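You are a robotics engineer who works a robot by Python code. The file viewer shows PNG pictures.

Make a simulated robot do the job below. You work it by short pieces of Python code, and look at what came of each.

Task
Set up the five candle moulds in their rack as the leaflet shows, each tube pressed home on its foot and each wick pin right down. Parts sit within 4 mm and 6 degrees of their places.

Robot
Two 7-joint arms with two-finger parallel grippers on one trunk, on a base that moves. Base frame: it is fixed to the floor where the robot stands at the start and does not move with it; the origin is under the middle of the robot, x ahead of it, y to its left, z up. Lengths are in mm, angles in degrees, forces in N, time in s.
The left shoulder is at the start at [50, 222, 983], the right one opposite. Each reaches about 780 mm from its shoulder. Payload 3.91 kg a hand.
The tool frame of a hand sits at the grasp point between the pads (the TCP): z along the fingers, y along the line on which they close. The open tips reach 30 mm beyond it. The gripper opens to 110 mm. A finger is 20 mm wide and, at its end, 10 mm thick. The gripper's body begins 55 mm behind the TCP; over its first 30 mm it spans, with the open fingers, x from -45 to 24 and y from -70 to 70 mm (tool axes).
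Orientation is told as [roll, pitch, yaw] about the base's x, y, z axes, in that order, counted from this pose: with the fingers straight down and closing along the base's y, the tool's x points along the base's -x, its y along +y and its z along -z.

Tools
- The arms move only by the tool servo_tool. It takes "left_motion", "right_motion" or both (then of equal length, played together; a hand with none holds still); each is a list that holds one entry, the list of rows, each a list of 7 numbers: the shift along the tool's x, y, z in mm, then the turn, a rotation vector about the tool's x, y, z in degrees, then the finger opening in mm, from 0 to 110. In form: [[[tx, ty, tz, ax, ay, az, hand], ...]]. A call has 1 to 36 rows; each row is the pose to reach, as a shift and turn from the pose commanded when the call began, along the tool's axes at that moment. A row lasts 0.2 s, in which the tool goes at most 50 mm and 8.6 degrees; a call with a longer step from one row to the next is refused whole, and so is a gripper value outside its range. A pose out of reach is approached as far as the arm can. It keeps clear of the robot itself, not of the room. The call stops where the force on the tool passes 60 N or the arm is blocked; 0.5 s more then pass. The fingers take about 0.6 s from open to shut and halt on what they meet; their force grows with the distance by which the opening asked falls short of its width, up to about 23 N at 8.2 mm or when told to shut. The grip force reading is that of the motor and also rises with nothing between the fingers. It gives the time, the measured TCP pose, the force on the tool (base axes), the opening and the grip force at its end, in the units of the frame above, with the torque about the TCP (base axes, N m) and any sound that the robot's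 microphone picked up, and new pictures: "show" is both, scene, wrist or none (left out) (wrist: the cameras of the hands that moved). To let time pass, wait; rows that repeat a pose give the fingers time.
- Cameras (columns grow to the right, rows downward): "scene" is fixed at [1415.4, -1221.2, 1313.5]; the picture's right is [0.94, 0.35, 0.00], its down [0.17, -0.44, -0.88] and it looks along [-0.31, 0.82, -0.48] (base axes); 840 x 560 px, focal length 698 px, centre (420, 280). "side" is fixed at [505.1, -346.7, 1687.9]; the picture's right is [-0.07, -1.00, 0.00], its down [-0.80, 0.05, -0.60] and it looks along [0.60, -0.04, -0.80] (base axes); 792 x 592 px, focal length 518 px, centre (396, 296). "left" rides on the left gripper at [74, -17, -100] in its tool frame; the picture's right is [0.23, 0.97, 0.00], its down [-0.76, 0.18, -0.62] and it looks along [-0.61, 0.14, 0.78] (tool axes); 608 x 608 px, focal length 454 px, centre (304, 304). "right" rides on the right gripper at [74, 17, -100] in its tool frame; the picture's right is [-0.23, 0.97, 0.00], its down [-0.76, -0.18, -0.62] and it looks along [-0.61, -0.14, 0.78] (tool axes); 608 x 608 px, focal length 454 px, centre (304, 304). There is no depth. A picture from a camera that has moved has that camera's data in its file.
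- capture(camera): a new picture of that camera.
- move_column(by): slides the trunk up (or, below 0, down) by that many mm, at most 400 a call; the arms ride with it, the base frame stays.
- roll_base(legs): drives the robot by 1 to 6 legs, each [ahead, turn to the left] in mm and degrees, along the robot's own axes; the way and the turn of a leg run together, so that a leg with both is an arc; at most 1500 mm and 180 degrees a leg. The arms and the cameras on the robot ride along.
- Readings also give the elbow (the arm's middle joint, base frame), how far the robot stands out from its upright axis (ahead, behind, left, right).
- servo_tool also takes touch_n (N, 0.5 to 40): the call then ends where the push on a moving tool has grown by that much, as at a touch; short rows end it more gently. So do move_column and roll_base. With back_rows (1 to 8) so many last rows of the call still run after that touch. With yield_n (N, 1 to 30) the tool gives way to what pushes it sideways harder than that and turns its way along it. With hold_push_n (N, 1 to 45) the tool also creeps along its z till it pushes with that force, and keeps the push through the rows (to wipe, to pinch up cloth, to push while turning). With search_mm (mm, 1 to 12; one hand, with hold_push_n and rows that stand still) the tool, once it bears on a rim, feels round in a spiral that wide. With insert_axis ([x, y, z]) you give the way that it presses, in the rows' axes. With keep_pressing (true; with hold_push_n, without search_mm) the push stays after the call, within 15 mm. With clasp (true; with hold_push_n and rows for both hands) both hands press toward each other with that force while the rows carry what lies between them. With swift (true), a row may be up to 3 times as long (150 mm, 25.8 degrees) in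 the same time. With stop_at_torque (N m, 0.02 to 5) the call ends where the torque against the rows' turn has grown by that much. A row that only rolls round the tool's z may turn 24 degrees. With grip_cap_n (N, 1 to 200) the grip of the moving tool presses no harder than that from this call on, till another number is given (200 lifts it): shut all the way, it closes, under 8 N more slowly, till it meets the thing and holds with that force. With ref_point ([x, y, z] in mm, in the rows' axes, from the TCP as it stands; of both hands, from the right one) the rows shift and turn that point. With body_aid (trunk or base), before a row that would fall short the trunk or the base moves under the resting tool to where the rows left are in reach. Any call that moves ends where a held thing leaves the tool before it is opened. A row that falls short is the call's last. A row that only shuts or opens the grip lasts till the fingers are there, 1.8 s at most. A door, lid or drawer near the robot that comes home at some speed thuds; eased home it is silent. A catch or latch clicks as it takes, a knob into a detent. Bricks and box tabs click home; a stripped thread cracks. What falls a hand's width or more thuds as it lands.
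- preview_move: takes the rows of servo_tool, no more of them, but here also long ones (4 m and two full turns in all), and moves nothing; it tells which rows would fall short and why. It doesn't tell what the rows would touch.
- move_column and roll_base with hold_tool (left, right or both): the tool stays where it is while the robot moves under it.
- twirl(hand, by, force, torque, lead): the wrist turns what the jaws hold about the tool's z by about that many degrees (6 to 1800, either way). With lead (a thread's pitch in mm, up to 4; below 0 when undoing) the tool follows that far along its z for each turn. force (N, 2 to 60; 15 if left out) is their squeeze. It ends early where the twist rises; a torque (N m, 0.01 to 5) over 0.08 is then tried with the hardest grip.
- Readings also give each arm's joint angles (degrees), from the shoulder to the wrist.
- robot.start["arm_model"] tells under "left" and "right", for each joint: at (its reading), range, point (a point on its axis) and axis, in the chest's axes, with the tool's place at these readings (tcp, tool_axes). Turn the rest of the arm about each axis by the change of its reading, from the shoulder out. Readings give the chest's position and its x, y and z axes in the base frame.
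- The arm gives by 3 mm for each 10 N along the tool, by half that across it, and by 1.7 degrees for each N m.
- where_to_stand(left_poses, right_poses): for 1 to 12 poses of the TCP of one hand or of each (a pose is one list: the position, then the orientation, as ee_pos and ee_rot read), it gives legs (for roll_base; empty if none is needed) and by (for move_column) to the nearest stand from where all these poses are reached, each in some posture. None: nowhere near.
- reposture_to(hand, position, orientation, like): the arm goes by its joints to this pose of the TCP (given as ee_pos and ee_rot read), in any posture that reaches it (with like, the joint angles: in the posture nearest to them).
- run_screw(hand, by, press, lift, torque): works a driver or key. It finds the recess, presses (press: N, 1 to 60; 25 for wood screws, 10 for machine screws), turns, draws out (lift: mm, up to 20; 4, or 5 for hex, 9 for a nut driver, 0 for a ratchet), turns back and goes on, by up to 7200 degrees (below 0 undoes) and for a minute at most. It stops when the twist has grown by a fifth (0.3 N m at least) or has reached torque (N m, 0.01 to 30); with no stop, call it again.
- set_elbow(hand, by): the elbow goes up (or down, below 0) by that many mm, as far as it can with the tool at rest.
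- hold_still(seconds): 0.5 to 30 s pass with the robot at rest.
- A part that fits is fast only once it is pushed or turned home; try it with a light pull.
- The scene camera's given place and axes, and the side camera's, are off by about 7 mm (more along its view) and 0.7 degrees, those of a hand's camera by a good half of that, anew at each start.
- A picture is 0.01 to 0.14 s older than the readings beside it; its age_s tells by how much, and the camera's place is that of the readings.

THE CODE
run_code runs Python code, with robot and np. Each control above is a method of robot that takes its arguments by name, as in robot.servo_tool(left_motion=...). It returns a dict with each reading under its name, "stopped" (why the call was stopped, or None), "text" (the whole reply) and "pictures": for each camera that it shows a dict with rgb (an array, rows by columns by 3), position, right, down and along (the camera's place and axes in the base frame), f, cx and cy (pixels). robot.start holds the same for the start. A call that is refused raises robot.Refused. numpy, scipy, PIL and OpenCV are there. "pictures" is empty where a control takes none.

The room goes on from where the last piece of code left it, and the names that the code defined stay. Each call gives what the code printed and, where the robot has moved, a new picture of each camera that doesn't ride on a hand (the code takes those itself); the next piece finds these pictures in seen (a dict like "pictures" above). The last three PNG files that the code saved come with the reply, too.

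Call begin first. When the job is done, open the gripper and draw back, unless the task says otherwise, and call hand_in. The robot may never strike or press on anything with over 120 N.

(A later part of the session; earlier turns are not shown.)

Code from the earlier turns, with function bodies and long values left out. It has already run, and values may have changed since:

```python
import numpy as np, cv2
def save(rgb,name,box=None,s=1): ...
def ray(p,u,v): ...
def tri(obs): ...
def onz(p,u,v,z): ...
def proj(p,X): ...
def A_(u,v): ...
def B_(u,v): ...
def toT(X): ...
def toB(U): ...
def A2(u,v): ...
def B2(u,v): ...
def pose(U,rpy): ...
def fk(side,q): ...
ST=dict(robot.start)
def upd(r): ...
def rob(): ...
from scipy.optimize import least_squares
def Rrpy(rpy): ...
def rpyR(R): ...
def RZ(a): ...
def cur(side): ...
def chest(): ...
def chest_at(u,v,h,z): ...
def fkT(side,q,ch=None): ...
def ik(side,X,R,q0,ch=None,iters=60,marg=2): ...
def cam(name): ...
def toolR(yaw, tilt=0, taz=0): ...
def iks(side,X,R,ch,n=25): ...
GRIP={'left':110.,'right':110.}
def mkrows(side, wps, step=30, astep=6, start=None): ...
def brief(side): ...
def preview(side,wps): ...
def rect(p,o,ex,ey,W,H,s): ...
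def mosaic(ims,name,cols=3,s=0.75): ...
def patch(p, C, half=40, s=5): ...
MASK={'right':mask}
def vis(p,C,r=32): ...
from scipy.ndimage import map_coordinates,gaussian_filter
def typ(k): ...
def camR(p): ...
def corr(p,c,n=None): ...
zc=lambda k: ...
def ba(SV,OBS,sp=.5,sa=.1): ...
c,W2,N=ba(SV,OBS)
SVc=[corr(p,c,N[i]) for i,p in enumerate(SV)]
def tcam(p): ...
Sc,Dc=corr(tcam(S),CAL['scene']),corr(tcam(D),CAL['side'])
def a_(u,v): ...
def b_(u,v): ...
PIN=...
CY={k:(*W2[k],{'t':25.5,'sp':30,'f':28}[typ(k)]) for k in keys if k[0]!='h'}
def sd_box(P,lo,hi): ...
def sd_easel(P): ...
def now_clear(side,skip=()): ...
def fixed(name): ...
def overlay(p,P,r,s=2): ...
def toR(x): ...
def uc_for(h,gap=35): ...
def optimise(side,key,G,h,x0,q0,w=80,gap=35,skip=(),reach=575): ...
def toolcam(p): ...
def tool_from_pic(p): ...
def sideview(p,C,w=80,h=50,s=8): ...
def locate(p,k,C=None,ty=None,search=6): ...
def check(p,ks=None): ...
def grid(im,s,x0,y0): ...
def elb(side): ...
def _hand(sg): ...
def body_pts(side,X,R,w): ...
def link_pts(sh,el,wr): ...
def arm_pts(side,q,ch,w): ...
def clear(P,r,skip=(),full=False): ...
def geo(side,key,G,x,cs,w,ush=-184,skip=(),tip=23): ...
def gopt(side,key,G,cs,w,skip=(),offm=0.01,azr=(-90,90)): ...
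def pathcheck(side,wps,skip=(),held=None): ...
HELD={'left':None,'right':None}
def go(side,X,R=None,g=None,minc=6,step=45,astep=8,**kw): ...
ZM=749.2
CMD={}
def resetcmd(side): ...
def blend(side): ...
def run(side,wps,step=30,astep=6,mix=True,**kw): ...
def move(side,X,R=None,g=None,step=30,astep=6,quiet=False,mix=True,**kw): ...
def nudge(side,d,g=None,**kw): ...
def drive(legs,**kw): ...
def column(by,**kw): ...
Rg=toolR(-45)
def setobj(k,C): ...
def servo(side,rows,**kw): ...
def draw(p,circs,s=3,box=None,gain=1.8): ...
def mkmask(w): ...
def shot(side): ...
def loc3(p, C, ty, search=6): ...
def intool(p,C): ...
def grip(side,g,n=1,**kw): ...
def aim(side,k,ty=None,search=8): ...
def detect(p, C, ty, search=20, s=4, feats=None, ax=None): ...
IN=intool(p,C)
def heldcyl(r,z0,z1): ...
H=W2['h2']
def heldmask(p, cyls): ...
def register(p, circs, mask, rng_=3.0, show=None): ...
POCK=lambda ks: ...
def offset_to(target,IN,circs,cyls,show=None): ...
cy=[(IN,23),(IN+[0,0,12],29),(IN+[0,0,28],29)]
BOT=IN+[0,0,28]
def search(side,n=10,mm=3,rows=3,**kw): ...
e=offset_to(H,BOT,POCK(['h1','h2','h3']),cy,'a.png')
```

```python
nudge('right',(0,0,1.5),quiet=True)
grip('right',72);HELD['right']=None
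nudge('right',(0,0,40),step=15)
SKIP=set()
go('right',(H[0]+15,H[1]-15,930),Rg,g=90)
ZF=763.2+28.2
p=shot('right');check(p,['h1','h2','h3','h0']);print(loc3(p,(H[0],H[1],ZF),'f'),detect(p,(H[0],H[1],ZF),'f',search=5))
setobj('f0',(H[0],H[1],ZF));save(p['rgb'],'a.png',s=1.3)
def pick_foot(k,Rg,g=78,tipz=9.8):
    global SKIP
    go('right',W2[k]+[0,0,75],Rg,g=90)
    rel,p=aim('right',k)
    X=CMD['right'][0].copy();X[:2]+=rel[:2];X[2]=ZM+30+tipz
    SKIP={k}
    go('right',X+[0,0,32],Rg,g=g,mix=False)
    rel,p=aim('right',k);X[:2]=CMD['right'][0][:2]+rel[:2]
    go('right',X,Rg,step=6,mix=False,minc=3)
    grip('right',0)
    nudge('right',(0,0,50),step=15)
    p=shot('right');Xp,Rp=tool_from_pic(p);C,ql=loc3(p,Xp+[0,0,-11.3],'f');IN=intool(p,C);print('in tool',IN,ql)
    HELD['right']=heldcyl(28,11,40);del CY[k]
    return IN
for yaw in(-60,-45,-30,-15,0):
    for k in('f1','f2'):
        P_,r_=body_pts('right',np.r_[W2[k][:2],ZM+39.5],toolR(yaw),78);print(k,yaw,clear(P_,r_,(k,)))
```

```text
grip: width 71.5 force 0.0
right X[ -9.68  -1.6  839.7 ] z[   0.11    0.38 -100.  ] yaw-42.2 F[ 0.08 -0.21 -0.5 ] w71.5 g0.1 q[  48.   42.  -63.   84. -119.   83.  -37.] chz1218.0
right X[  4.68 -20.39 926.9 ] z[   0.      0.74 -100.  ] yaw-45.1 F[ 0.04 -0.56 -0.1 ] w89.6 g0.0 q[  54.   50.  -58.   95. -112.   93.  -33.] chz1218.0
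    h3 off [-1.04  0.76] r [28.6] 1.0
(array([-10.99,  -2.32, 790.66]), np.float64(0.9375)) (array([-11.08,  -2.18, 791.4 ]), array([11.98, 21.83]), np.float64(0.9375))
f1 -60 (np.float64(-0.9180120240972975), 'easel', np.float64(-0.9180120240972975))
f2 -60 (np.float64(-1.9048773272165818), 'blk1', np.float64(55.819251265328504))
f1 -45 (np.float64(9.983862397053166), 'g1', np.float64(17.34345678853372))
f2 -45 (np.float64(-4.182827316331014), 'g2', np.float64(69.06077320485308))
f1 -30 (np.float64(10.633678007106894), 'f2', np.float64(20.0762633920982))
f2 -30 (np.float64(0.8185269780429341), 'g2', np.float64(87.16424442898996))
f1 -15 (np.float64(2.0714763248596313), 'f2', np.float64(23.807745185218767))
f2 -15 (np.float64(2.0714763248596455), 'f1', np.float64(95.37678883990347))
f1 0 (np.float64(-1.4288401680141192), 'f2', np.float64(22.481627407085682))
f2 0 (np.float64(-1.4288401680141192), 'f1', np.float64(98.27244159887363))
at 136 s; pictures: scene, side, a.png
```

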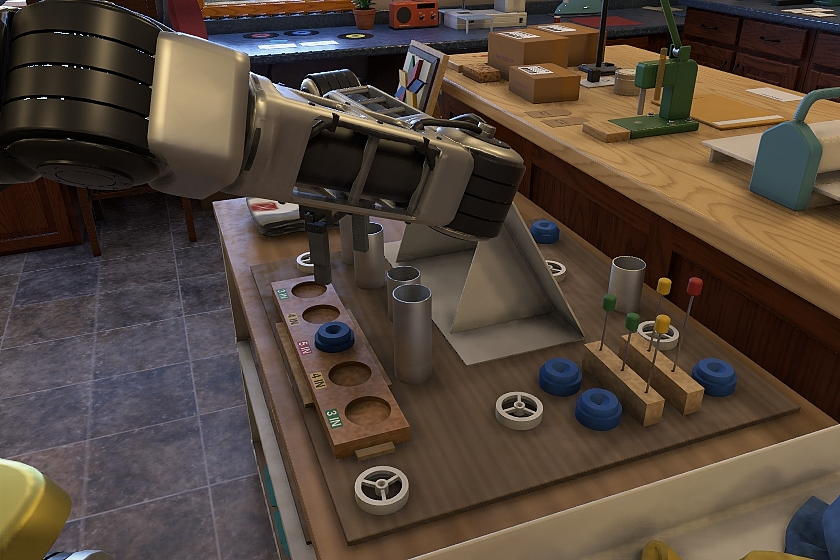

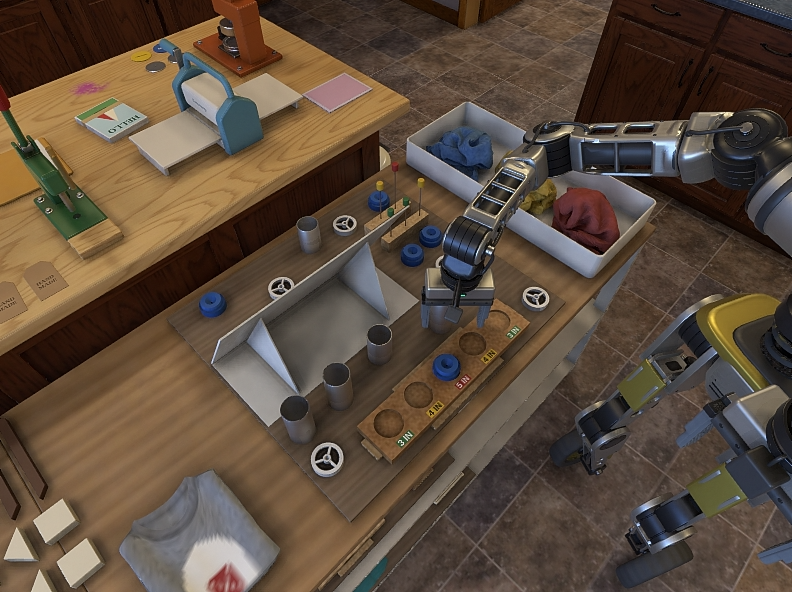

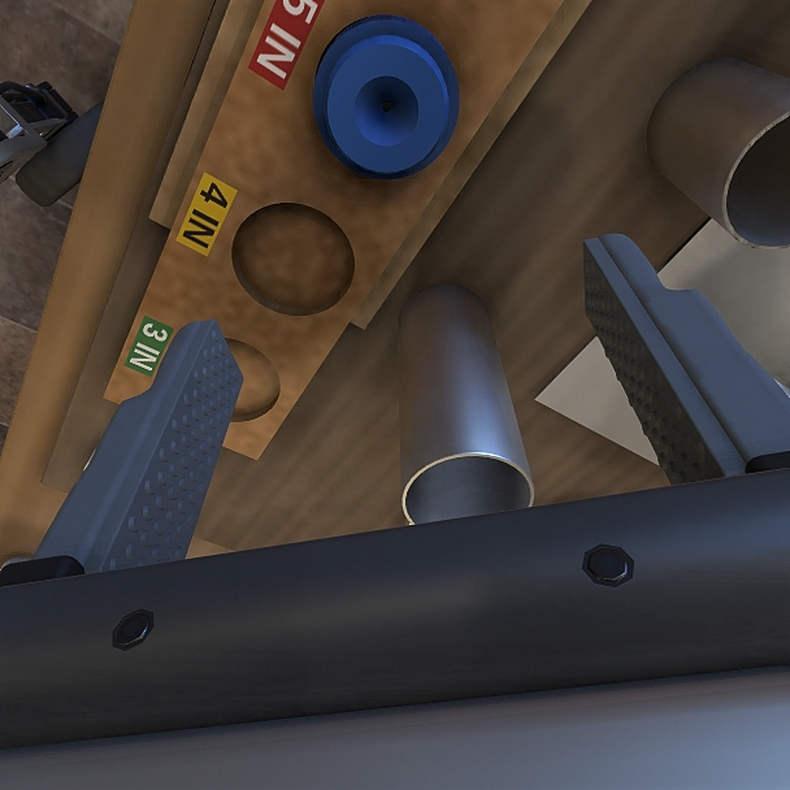

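```python
def heldmask(p,cyls,AX=None):
    m=MASK['right'].copy();tc=toolcam(p);a=np.linspace(0,2*np.pi,36,endpoint=False);Pc=[]
    AX=HAX if AX is None else AX
    b1=np.cross([0,1.,0],AX);b1/=np.linalg.norm(b1);b2=np.cross(AX,b1)
    for C,r in cyls:Pc.append(np.array(C)+r*(np.cos(a)[:,None]*b1+np.sin(a)[:,None]*b2))
    if Pc:cv2.fillConvexPoly(m,cv2.convexHull(np.round(proj(tc,np.vstack(Pc))).astype(np.int32)),1)
    return m
HAX=np.array([0,0,1.])
def heldcyl(r,top,L,AX):
    a=np.linspace(0,2*np.pi,12,endpoint=False);b1=np.cross([0,1.,0],AX);b1/=np.linalg.norm(b1);b2=np.cross(AX,b1)
    P=np.array([top+AX*z+(r-3)*(np.cos(t)*b1+np.sin(t)*b2) for t in a for z in np.linspace(3,L-3,max(2,int(L/10)))]);return P,np.full(len(P),3.)
LEN={'f':28.2,'sp':14.5}
def pick(k,Rg,g,tipz,hov=40,lift=50,L=None,gopen=None,off=0,minc=3,close=0,back=None):
    # tipz: height of the fingertips' middle; the part stays level at this hand pose
    global SKIP,HAX,IN,HL
    ty=typ(k);zt=Rg[:,2];top=W2[k][2]
    def tcp(xy):return np.r_[xy,tipz+4]-26*zt+off*Rg[:,1]
    up=np.array([0,0,1.]) if back is None else np.array(back)
    X=tcp(W2[k][:2]);h0=max(0,top-tipz)
    go('right',X+up*(h0+hov),Rg,g=gopen or g+10)
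    rel,p=aim('right',k);X=tcp(CMD['right'][0][:2]+rel[:2])
    SKIP={k}
    go('right',X+up*(h0+10),Rg,g=g,mix=False,minc=minc)
    rel,p=aim('right',k);X=tcp(CMD['right'][0][:2]+rel[:2])
    go('right',X,Rg,step=6,mix=False,minc=minc)
    grip('right',close);Xg=cur('right')[0]
    nudge('right',(0,0,6),step=3,quiet=True)
    nudge('right',up*(lift-6),step=12)
    p=shot('right');Xp,Rp=tool_from_pic(p);C0=Xp+(np.r_[W2[k][:2],top]-Xg)-off*Rg[:,1]*1;C0[:2]=(Xp+26*zt)[:2]
    o=loc3(p,C0,ty);save(p['rgb'],'a.png',s=1.3)
    HL=L or LEN[ty];HAX=Rp.T@np.array([0,0,-1.])
    IN=intool(p,o[0]);print('in tool',IN,'q',round(o[1],2),'expected',intool(p,C0))
    HELD['right']=heldcyl({'f':28,'sp':30,'t':25.5}[ty],IN,HL,HAX);del CY[k];SKIP=set()
go('right',(20,-170,960),Rg)
go('right',(200,-215,950),toolR(-37))
pick('f1',toolR(-37),74,ZM+9.8)
```

```text
right X[  20.73 -171.85  959.8 ] z[   0.37    0.62 -100.  ] yaw-44.9 F[-0.44  0.26 -0.4 ] w89.6 g0.1 q[  42.   84.  -53.  122. -100.   83.  -33.] chz1218.0
right X[ 200.84 -215.86  950.1 ] z[  -0.63    0.04 -100.  ] yaw-37.2 F[-0.93  0.15  0.3 ] w89.6 g0.0 q[ 40.  85. -51.  85. -93.  79. -79.] chz1218.0
Traceback (most recent call last):
  File "code44", line 37, in <module>
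    pick('f1',toolR(-37),74,ZM+9.8)
    ~~~~^^^^^^^^^^^^^^^^^^^^^^^^^^^
  File "code44", line 21, in pick
    go('right',X+up*(h0+hov),Rg,g=gopen or g+10)
    ~~^^^^^^^^^^^^^^^^^^^^^^^^^^^^^^^^^^^^^^^^^^
  File "code33", line 21, in go
    if b[0]<minc: raise RuntimeError(f'clearance {b}')
                  ^^^^^^^^^^^^^^^^^^^^^^^^^^^^^^^^^^^^
RuntimeError: clearance (np.float64(2.0), 'easel', array([ 251.82, -180.48,  847.49]))
at 139 s; pictures: scene, side
```

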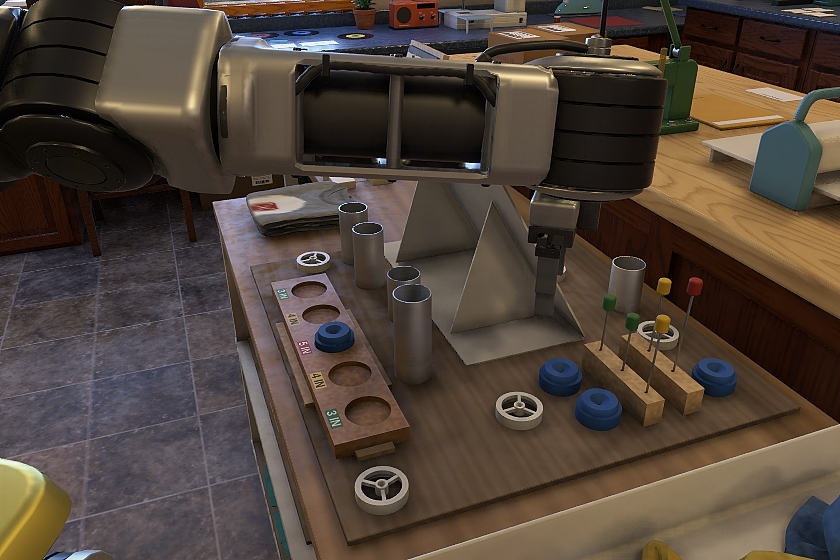

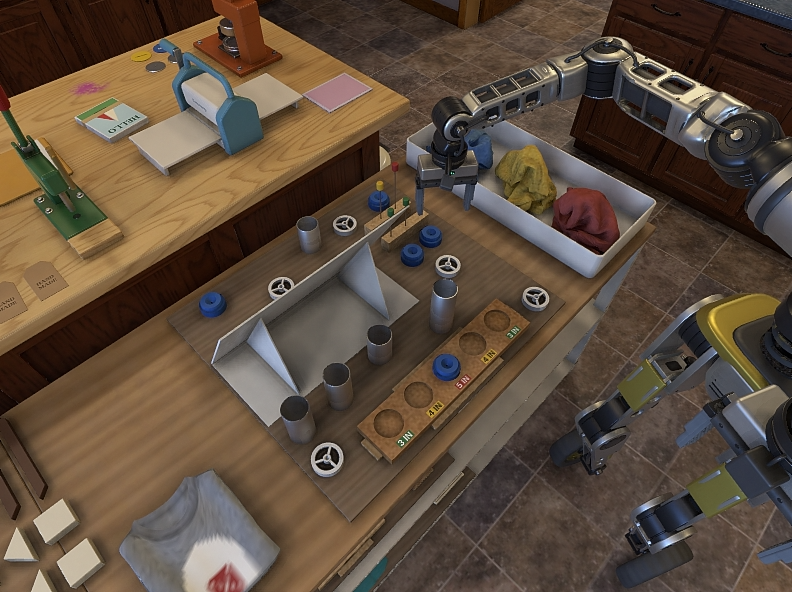

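```python
def scan(k,g,tipz,yaws,tilts=(0,),H=70,top=None,n=6):
    out=[];ch=chest();q0=np.array(ST['right_joint angles'],float);y0=rpyR(cur('right')[1])[2]
    C=W2[k] if k in W2 else PIN[k]
    for yaw in yaws:
        for tl in tilts:
            R=toolR(yaw,tl,yaw);X=np.r_[C[:2],tipz+4]-26*R[:,2];q=q0.copy();q[6]-=yaw-y0;b=(1e9,'')
            if abs(q[6])>200:continue
            for dz in np.linspace(H,0,6):
                q,e=ik('right',X+[0,0,dz],R,q,ch,marg=4)
                if e>1:b=(-99,'ik');break
                b=min(b,clear(*arm_pts('right',q,ch,g),(k,))[:2])
            out.append((round(float(b[0]),1),b[1],yaw,tl,np.round(q)))
    out.sort(key=lambda o:-o[0])
    for o in out[:n]:print(k,*o)
scan('f1',74,ZM+9.8,range(-200,61,10),(-8,0,8))
```

```text
f1 12.2 f2 -130 -8 [ 36.  63. -55.  54. -99.  57.   1.]
f1 11.4 easel -30 8 [  40.   57.  -55.   50. -112.   67.  -94.]
f1 10.0 blk1 -130 0 [  42.   56.  -53.   41. -103.   68.   -6.]
f1 8.7 blk1 -120 -8 [ 36.  63. -55.  53. -97.  57. -12.]
f1 8.6 f2 -140 0 [  42.   56.  -53.   41. -103.   68.    4.]
f1 7.7 easel -30 0 [  42.   56.  -53.   41. -103.   68. -106.]
at 139 s; pictures: none, as the robot has not moved
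```

```python
go('right',(190,-240,960),toolR(-90))
go('right',(230,-200,930),toolR(-133))
pick('f1',toolR(-133),72,ZM+9.8)
def place_foot(k,hk,R,via=()):
    global SKIP
    H=W2[hk];BOT=IN+HAX*28.2;cy=[(IN,23),(IN+HAX*12,29),(BOT,29)]
    for w in via:go('right',*w)
    X=H-R@BOT
    go('right',X+[0,0,60],R);go('right',X+[0,0,18],R,step=15)
    cs=POCK([h for h in('h0','h1','h2','h3','h4') if h not in FILLED])
    for z in(8,4):
        e=offset_to(H,BOT,cs,cy,'b.png');nudge('right',(e[0],e[1],e[2]+z),step=4,quiet=True)
    e=offset_to(H,BOT,cs,cy);zr=CMD['right'][0][2]+e[2]
    if np.hypot(*e[:2])>.4:nudge('right',(e[0]*.7,e[1]*.7,-1),quiet=True)
    X=CMD['right'][0].copy();X[2]=zr-9.5
    move('right',X,step=1.2,touch_n=7,mix=False)
    e=offset_to(H,BOT,cs,cy,'b.png')
    if e[2]<6:
        search('right',9,2);e=offset_to(H,BOT,cs,cy,'b.png');nudge('right',(0,0,1.5),quiet=True)
    if e[2]<6:raise RuntimeError('not in')
    grip('right',70);HELD['right']=None;FILLED[hk]=k
    nudge('right',(0,0,45),step=15);setobj(k,(H[0],H[1],ZF))
FILLED={'h2':'f0'};ZF=791.0
```

```text
right X[ 190.58 -240.8   957.5 ] z[   0.17   -0.   -100.  ] yaw-90.3 F[-0.22  0.06  0.2 ] w89.6 g0.2 q[ 37.  92. -52.  92. -89.  75. -25.] chz1218.0
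right X[ 232.11 -200.5   930.2 ] z[   0.39   -0.85 -100.  ] yaw-133.4 F[ 1.18  0.43 -0.5 ] w89.6 g0.0 q[ 42.  77. -49.  74. -98.  82.  12.] chz1218.0
right X[ 252.19 -183.01  847.5 ] z[   0.    0. -100.] yaw-133.0 F[ 0.04 -0.56  0.8 ] w81.3 g0.0 q[  43.   64.  -52.   54. -102.   74.    3.] chz1220.0
   f1 seen off map by [ 0.44 -1.41] r [11.99 21.95] q 0.92
right X[ 252.51 -177.96  816.4 ] z[   0.    0. -100.] yaw-132.9 F[ 0.04 -0.56 -0.4 ] w71.8 g0.1 q[  42.   59.  -53.   47. -103.   70.    0.] chz1220.0
   f1 seen off map by [-0.67 -2.01] r [12.14 22.17] q 0.95
right X[ 251.01 -181.17  786.8 ] z[   0.    0. -100.] yaw-132.9 F[-0.21  1.12  0.5 ] w71.8 g0.1 q[  42.   55.  -53.   40. -103.   67.   -3.] chz1220.0
grip: width 55.2 force 22.7
right X[ 250.44 -182.13  836.7 ] z[   0.    0. -100.] yaw-133.0 F[-0.27 -0.16  0.2 ] w55.2 g23.4 q[  42.   63.  -53.   53. -102.   73.    3.] chz1220.0
in tool [ 0.95 -0.45 10.3 ] q 0.83 expected [0.   0.01 9.21]
at 148 s; pictures: scene, side, a.png
```

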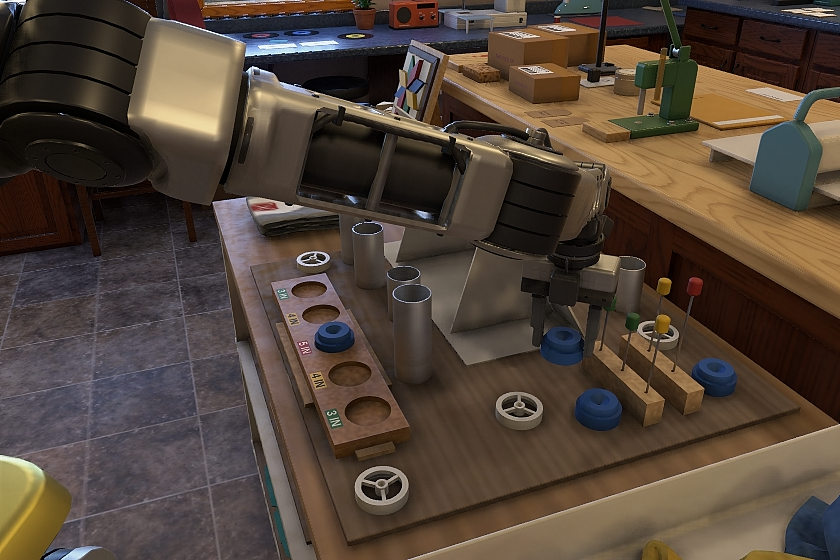

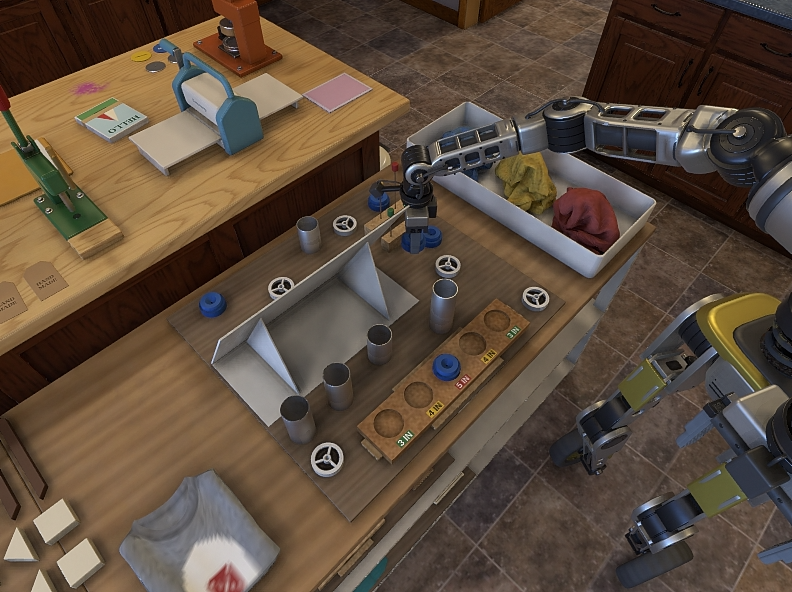

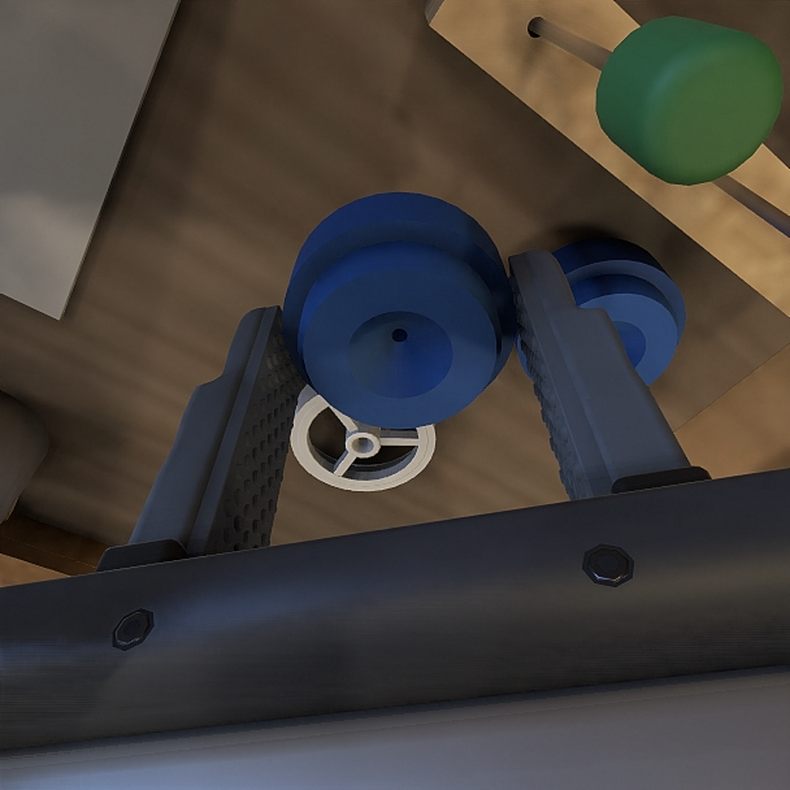

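```python
Rp_=toolR(-60)
place_foot('f1','h1',Rp_,via=[((200,-220,900),toolR(-133)),((0,-210,930),Rp_),((-20,60,930),Rp_)])
```

```text
right X[ 199.05 -221.21  897.7 ] z[   0.12    0.13 -100.  ] yaw-132.9 F[ 0.68 -0.74 -1.2 ] w55.2 g22.9 q[ 33.  83. -51.  83. -94.  71.  17.] chz1219.9
right X[  -2.13 -209.43  930.1 ] z[   0.33   -0.21 -100.  ] yaw-59.8 F[ 0.13  0.15 -0.3 ] w55.2 g22.7 q[  29.   90.  -52.  129. -105.   73.  -14.] chz1220.0
right X[-18.59  59.05 930.2 ] z[   0.41   -0.37 -100.  ] yaw-59.9 F[-0.39  0.61 -1.1 ] w55.2 g23.2 q[  60.   34.  -59.   77. -117.   96.  -20.] chz1217.4
right X[ -8.98  78.57 870.4 ] z[   0.09   -0.15 -100.  ] yaw-60.0 F[-0.67  0.45  0.2 ] w55.2 g23.1 q[  58.   28.  -62.   63. -120.   88.  -26.] chz1217.4
right X[ -9.08  79.06 827.1 ] z[   0.02   -0.39 -100.  ] yaw-60.0 F[-0.55 -0.32 -0.3 ] w55.2 g22.7 q[  56.   25.  -63.   57. -121.   82.  -29.] chz1217.4
  to target: camera [ -1.27   0.43 -14.05] n 70 readings [ -0.6   -1.33 -17.65]
  to target: camera [-0.14  0.81 -9.28] n 53 readings [  0.36  -0.97 -11.76]
  to target: camera [ 0.66 -0.65 -4.9 ] n 35 readings [ 1.47 -1.93 -5.25]
  !! stopped in row 10 (right hand): the force on the tool changed by as much as was asked; the commanded pose now  {}
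right X[-10.5   78.98 808.6 ] z[   0.6     0.35 -100.  ] yaw-60.0 F[-0.3   0.26 -0.3 ] w55.2 g23.0 q[  55.   24.  -64.   54. -122.   79.  -30.] chz1217.4
  to target: camera [ 0.31 -0.32  1.01] n 31 readings [ 0.08 -1.57  1.04]
  !! stopped in row 3 (right hand): it sank and bears again, or is held from two sides; the commanded pose is now t {'the right tool went since the first touch': [-1.1, 0.0, -5.7]}
right X[-10.66  78.19 802.3 ] z[  0.87  -1.51 -99.98] yaw-60.1 F[ 0.91 -0.93  0.1 ] w55.2 g22.7 q[  55.   23.  -64.   51. -122.   79.  -30.] chz1217.3
  to target: camera [-0.06  0.63  9.59] n 34 readings [ 0.3  -0.08  8.4 ]
grip: width 69.9 force 0.1
right X[-10.78  77.89 848.3 ] z[  0.93  -1.27 -99.99] yaw-60.1 F[ 0.3  -0.26  0.1 ] w69.9 g0.2 q[  57.   27.  -64.   60. -120.   85.  -27.] chz1217.4
at 164 s; pictures: scene, side, b.png
```

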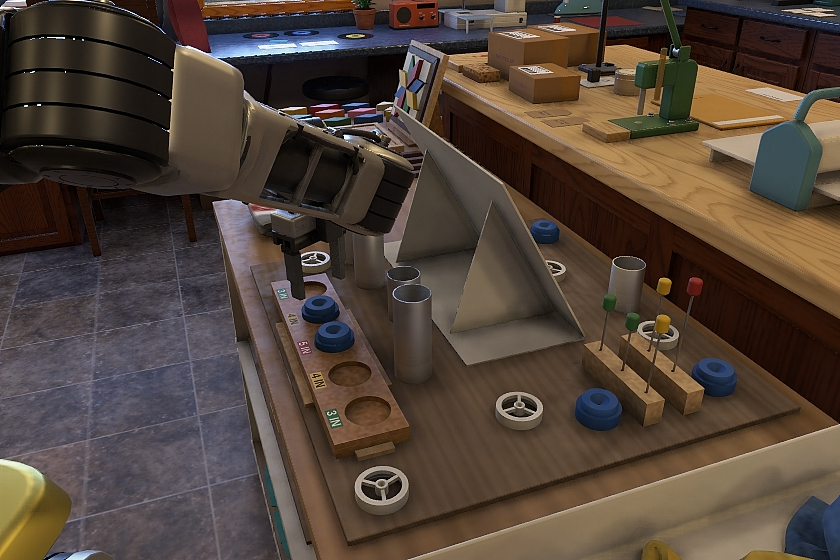

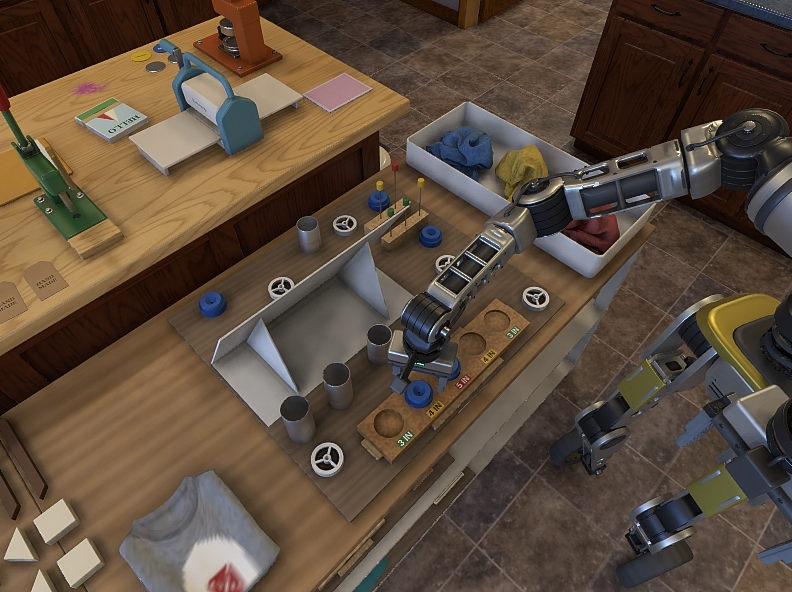

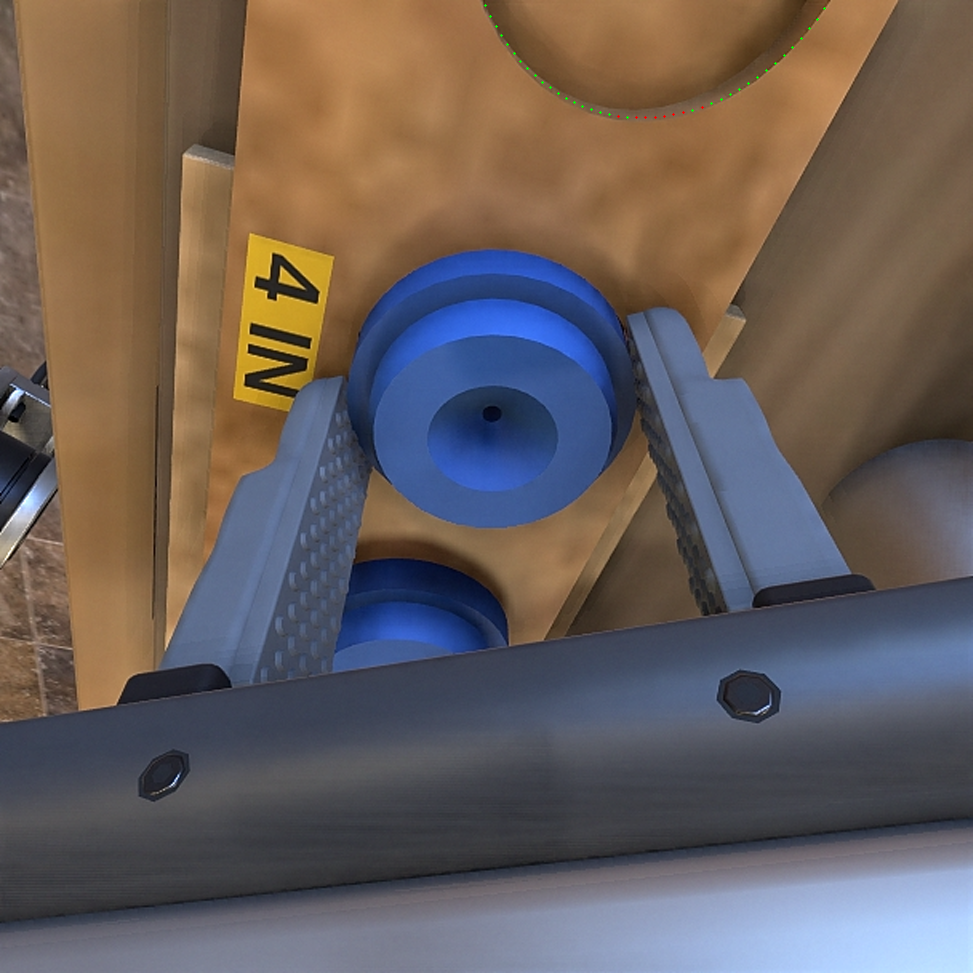

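```python
go('right',(-10,40,950),toolR(-75),g=90);p=shot('right');check(p,['f0','f1','h3','h4'])
go('right',(-10,-90,950),toolR(-75),g=90);p=shot('right');check(p,['f0','f1','h3','h4','sp1'])
go('right',(190,-250,950),toolR(-60),g=90)
scan('f2',72,ZM+9.8,range(-200,61,10),(-8,0,8,15))
```

```text
right X[-10.28  38.39 949.3 ] z[   0.37    0.64 -100.  ] yaw-74.7 F[-0.36  0.05  0.3 ] w90.1 g0.0 q[  60.   39.  -58.   84. -115.   98.   -4.] chz1217.4
    f0 off [ 0.6  -0.87] r [12.   21.87] 0.99
    h3 off [ 0.18 -1.68] r [28.69] 1.0
    h4 off [ 0.19 -2.08] r [28.68] 0.99
right X[-11.56 -92.2  949.5 ] z[   0.2    0.6 -100. ] yaw-75.3 F[-0.5   0.04 -0.4 ] w90.1 g0.0 q[  46.   63.  -53.  113. -108.   94.    4.] chz1217.4
    h3 off [-0.15  0.53] r [28.72] 1.0
    h4 off [-0.11 -0.02] r [28.72] 1.0
    sp1 off [ 0.24 -0.66] r [22.29 29.48] 0.9
right X[ 190.89 -248.01  949.7 ] z[  -0.33    0.22 -100.  ] yaw-60.0 F[ 0.11 -0.63  0.1 ] w90.1 g0.1 q[ 34.  93. -52.  92. -88.  73. -56.] chz1217.4
f2 28.2 y2 0 15 [  27.   74.  -60.   69. -109.   48. -114.]
f2 26.9 blk1 -10 15 [  28.   73.  -58.   68. -112.   52. -104.]
f2 26.9 blk1 10 15 [  26.   76.  -61.   69. -106.   44. -125.]
f2 20.2 blk1 -20 15 [  28.   71.  -57.   66. -113.   56.  -95.]
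f2 20.2 blk1 20 15 [  26.   77.  -62.   69. -102.   41. -138.]
f2 19.5 y2 -20 8 [  30.   70.  -56.   59. -103.   58. -106.]
at 168 s; pictures: scene, side
```

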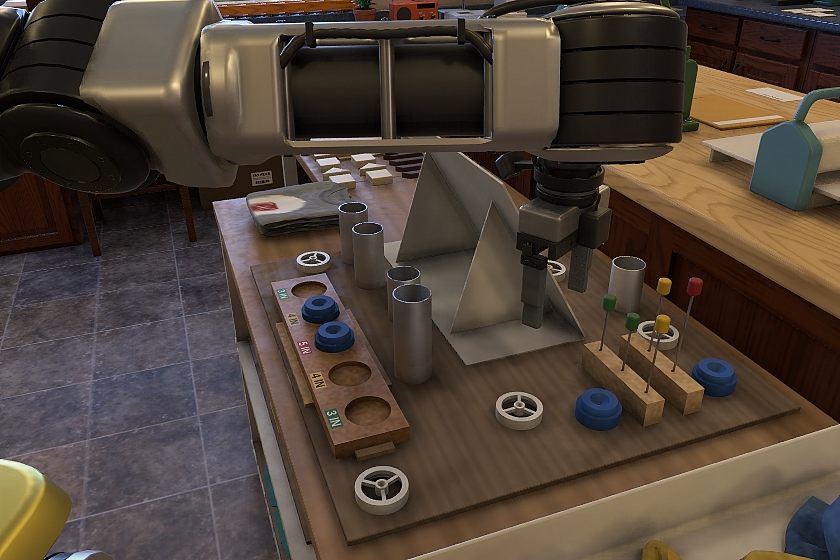

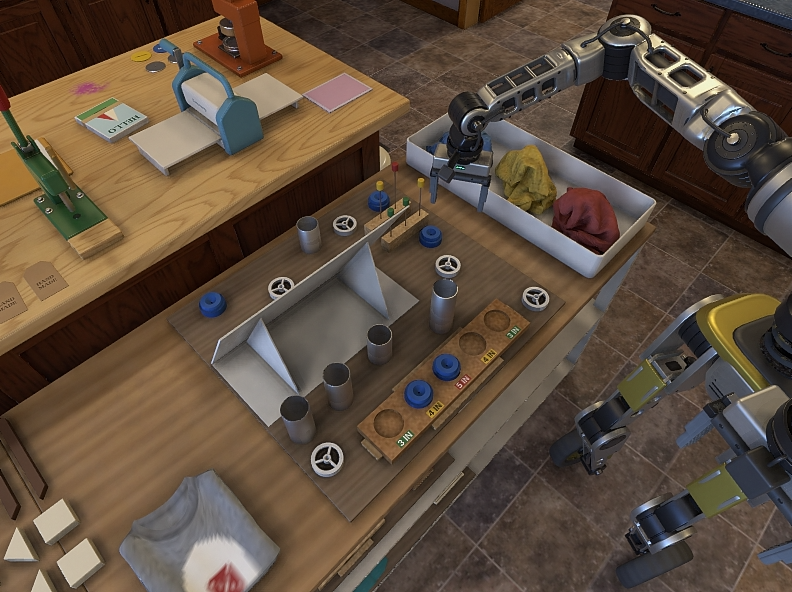

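```python
Rg=toolR(-15,8,-15)
go('right',(240,-255,920),Rg,g=85)
pick('f2',Rg,74,ZM+10.8)
Rp_=RZ(-10)@Rg
place_foot('f2','h3',Rp_,via=[((200,-240,900),Rg),((-15,-210,900),Rp_)])
```

```text
right X[ 240.34 -253.62  919.4 ] z[ 13.53  -3.94 -99.  ] yaw-14.8 F[-0.32 -0.52 -0.2 ] w85.2 g0.1 q[  33.   87.  -52.   83.  -98.   69. -103.] chz1217.4
right X[ 257.37 -252.9   847.1 ] z[ 13.57  -3.79 -99.  ] yaw-14.9 F[-1.    0.08 -0.5 ] w83.8 g0.2 q[  31.   77.  -53.   69. -101.   63. -108.] chz1217.4
   f2 seen off map by [-0.7  -0.79] r [12.02 21.94] q 0.94
right X[ 257.01 -257.38  816.8 ] z[ 13.57  -3.79 -99.  ] yaw-14.9 F[0.45 0.67 1.  ] w73.9 g0.1 q[  29.   74.  -54.   66. -102.   60. -109.] chz1217.4
   f2 seen off map by [ 0.28 -1.24] r [12.03 22.03] q 0.94
right X[ 255.51 -258.19  788.4 ] z[ 13.57  -3.79 -99.  ] yaw-14.9 F[ 0.68 -0.74 -0.5 ] w73.9 g0.0 q[  28.   71.  -55.   60. -102.   57. -111.] chz1217.4
grip: width 53.6 force 23.3
right X[ 257.98 -257.04  839.4 ] z[ 13.53  -3.94 -99.  ] yaw-14.8 F[ 0.02 -0.28 -1.2 ] w53.6 g23.5 q[  29.   77.  -54.   69. -101.   62. -108.] chz1217.4
in tool [-1.79 -0.57 12.6 ] q 0.89 expected [-2.02  0.04 11.41]
right X[ 196.22 -238.18  899.2 ] z[ 13.58  -3.77 -99.  ] yaw-14.8 F[ 0.45 -0.4  -1.3 ] w53.6 g23.0 q[  29.   88.  -52.   92. -102.   67.  -93.] chz1217.4
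right X[ -16.06 -206.48  902.5 ] z[ 12.58  -5.56 -99.05] yaw-25.3 F[ 0.74  0.68 -0.2 ] w53.6 g23.2 q[  27.   81.  -53.  131. -119.   82.  -39.] chz1217.4
right X[-12.44 -80.35 871.6 ] z[ 12.44  -6.24 -99.03] yaw-25.2 F[ 0.74  0.68 -0.6 ] w53.6 g22.8 q[  41.   54.  -58.  106. -124.   94.  -45.] chz1217.5
right X[-12.47 -83.25 830.1 ] z[ 12.36  -6.01 -99.05] yaw-25.2 F[ 0.64 -0.03 -1.  ] w53.6 g22.8 q[  38.   52.  -60.  101. -128.   88.  -46.] chz1217.5
  to target: camera [ -2.67  -0.74 -17.82] n 107 readings [ -1.18  -0.63 -18.51]
  to target: camera [ 1.09  0.9  -6.59] n 73 readings [ 2.93  0.29 -7.36]
  to target: camera [-0.89 -0.51 -3.8 ] n 85 readings [-0.24 -0.27 -4.83]
right X[-15.16 -84.49 804.4 ] z[ 12.36  -6.01 -99.05] yaw-25.2 F[ 0.3  -0.26 -0.7 ] w53.6 g22.8 q[  36.   50.  -61.   98. -130.   85.  -47.] chz1217.5
  to target: camera [ 0.24 -0.3   8.03] n 46 readings [1.72 0.86 7.6 ]
grip: width 69.3 force 0.0
right X[-14.43 -82.6  848.6 ] z[ 12.36  -6.01 -99.05] yaw-25.2 F[-0.11 -0.57 -0.1 ] w69.3 g0.1 q[  39.   53.  -59.  104. -126.   90.  -45.] chz1217.5
at 186 s; pictures: scene, side, a.png, b.png
```

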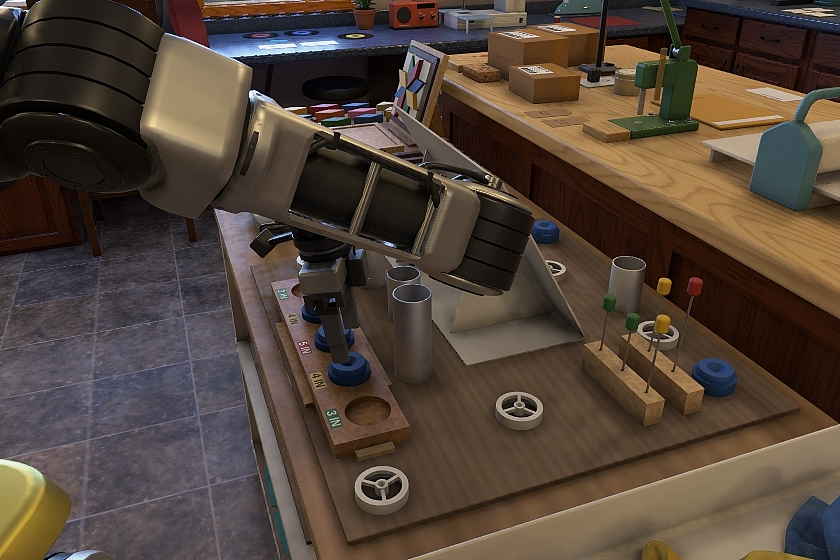

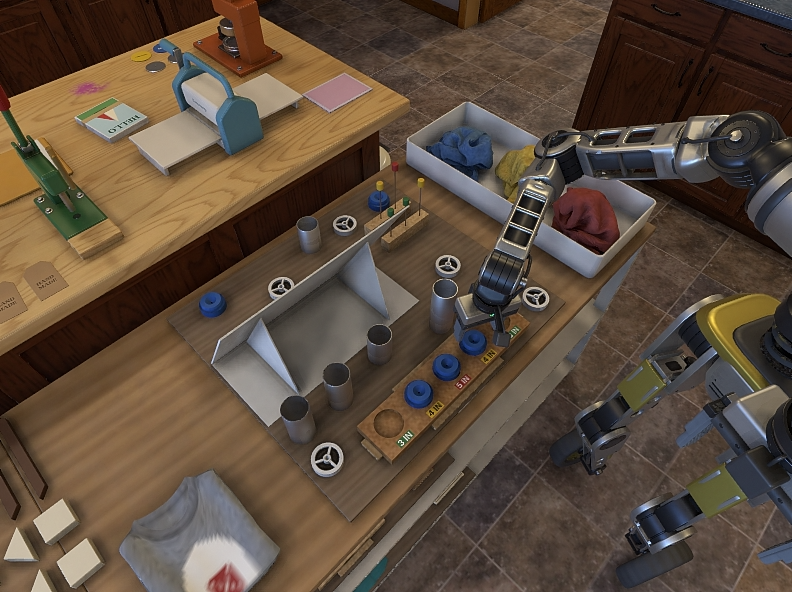

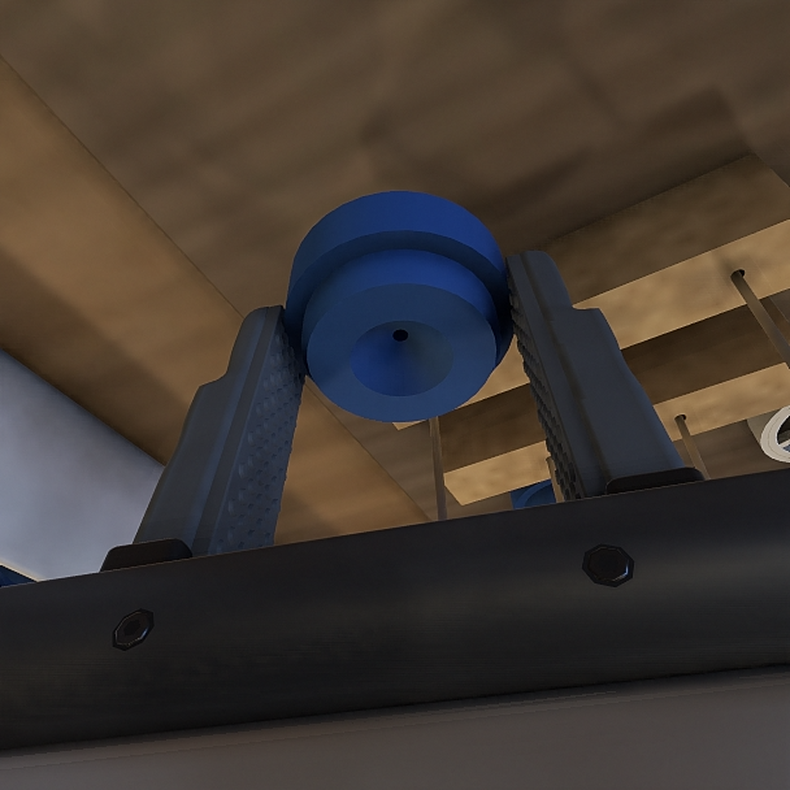

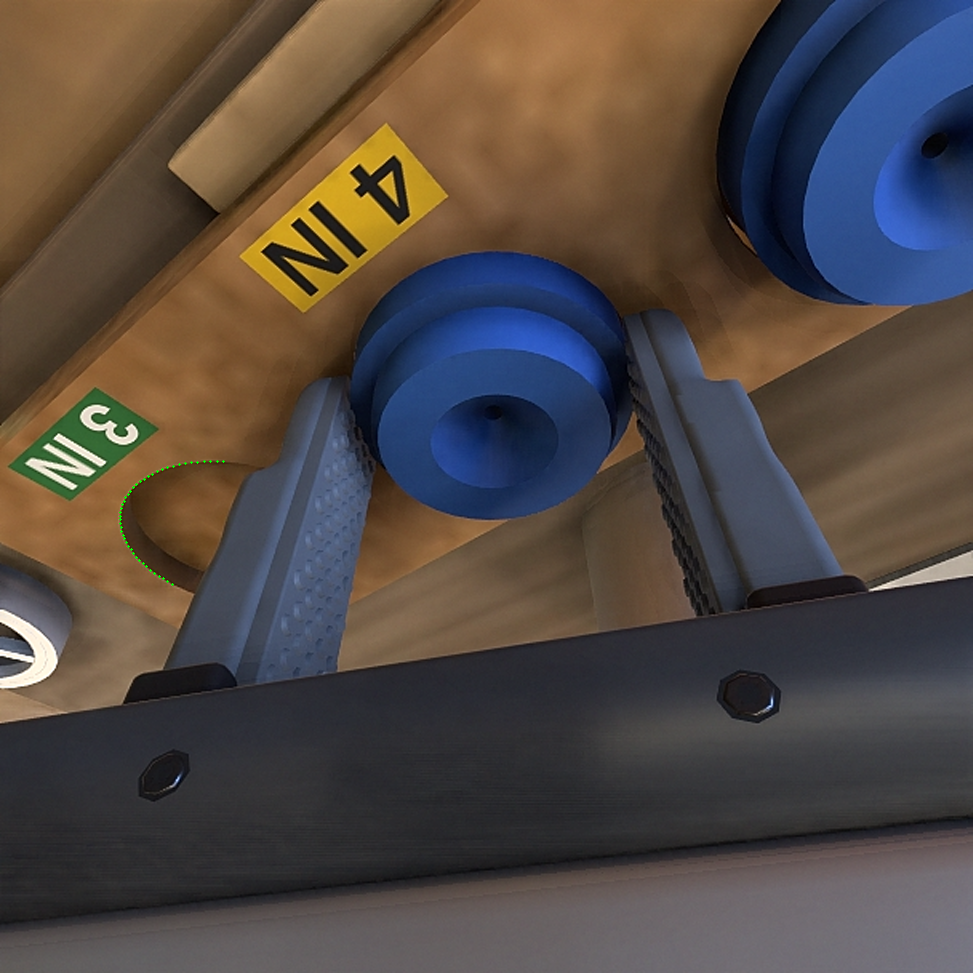

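```python
go('right',(-10,-130,950),toolR(-40),g=110)
go('right',(230,-330,1050),toolR(-45,0,-45));k1=shot('right')
go('right',(250,-520,1100),toolR(-60,20,-60));k2=shot('right')
save(np.clip(k2['rgb']*1.4,0,255),'a.png',s=1.5)
im=rect(Dc,(1200,-300,0),(0,-1,0),(-1,0,0),1700,2200,.45);save(im,'b.png')
im=np.clip(rect(SVc[2],(480,-120,781),(0,-1,0),(-1,0,0),220,200,4.5)*1.3,0,255);save(im,'c.png')
print('blk',[tri([a_(*a),b_(*b)]) for a,b in(((868,617),(724,214)),((707,509),(615,292)),((948,598),(675,183)))])
print('tray',onz(Dc,407,143,835),onz(Dc,592,259,835),onz(Dc,467,101,835),onz(Dc,657,203,835),tri([(Dc,407,143),(SVc[3],(330)/.75,(592-456)/.75)]))
```

```text
right X[ -11.9  -128.42  948.6 ] z[   0.4    -0.34 -100.  ] yaw-40.0 F[-0.02  0.28 -0.8 ] w109.4 g0.1 q[  39.   69.  -47.  120. -107.   93.  -31.] chz1217.5
right X[ 229.27 -332.11 1050.4 ] z[  -0.49    0.25 -100.  ] yaw-45.0 F[-1.04 -0.42  1.1 ] w109.4 g0.0 q[ 35. 109. -50.  87. -73.  78. -89.] chz1217.5
right X[ 250.1  -521.38 1098.9 ] z[ 16.8  -29.22 -94.15] yaw-60.1 F[-0.14 -0.01 -0.5 ] w109.4 g0.0 q[ 37. 129. -68.  86. -78.  71. -90.] chz1215.9
blk [(array([ 315.58, -299.3 ,  788.65]), [8.0, 8.0]), (array([ 307.54, -150.89,  784.28]), [2.7, 2.7]), (array([ 378.31, -298.28,  786.26]), [6.2, 6.2])]
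tray [ 493.5  -410.29  835.  ] [ -76.95 -403.32  835.  ] [ 506.89 -674.37  835.  ] [ -91.41 -669.78  835.  ] (array([ 456.32, -354.35,  875.89]), [12.7, 12.7])
at 191 s; pictures: scene, side, a.png, b.png, c.png
```

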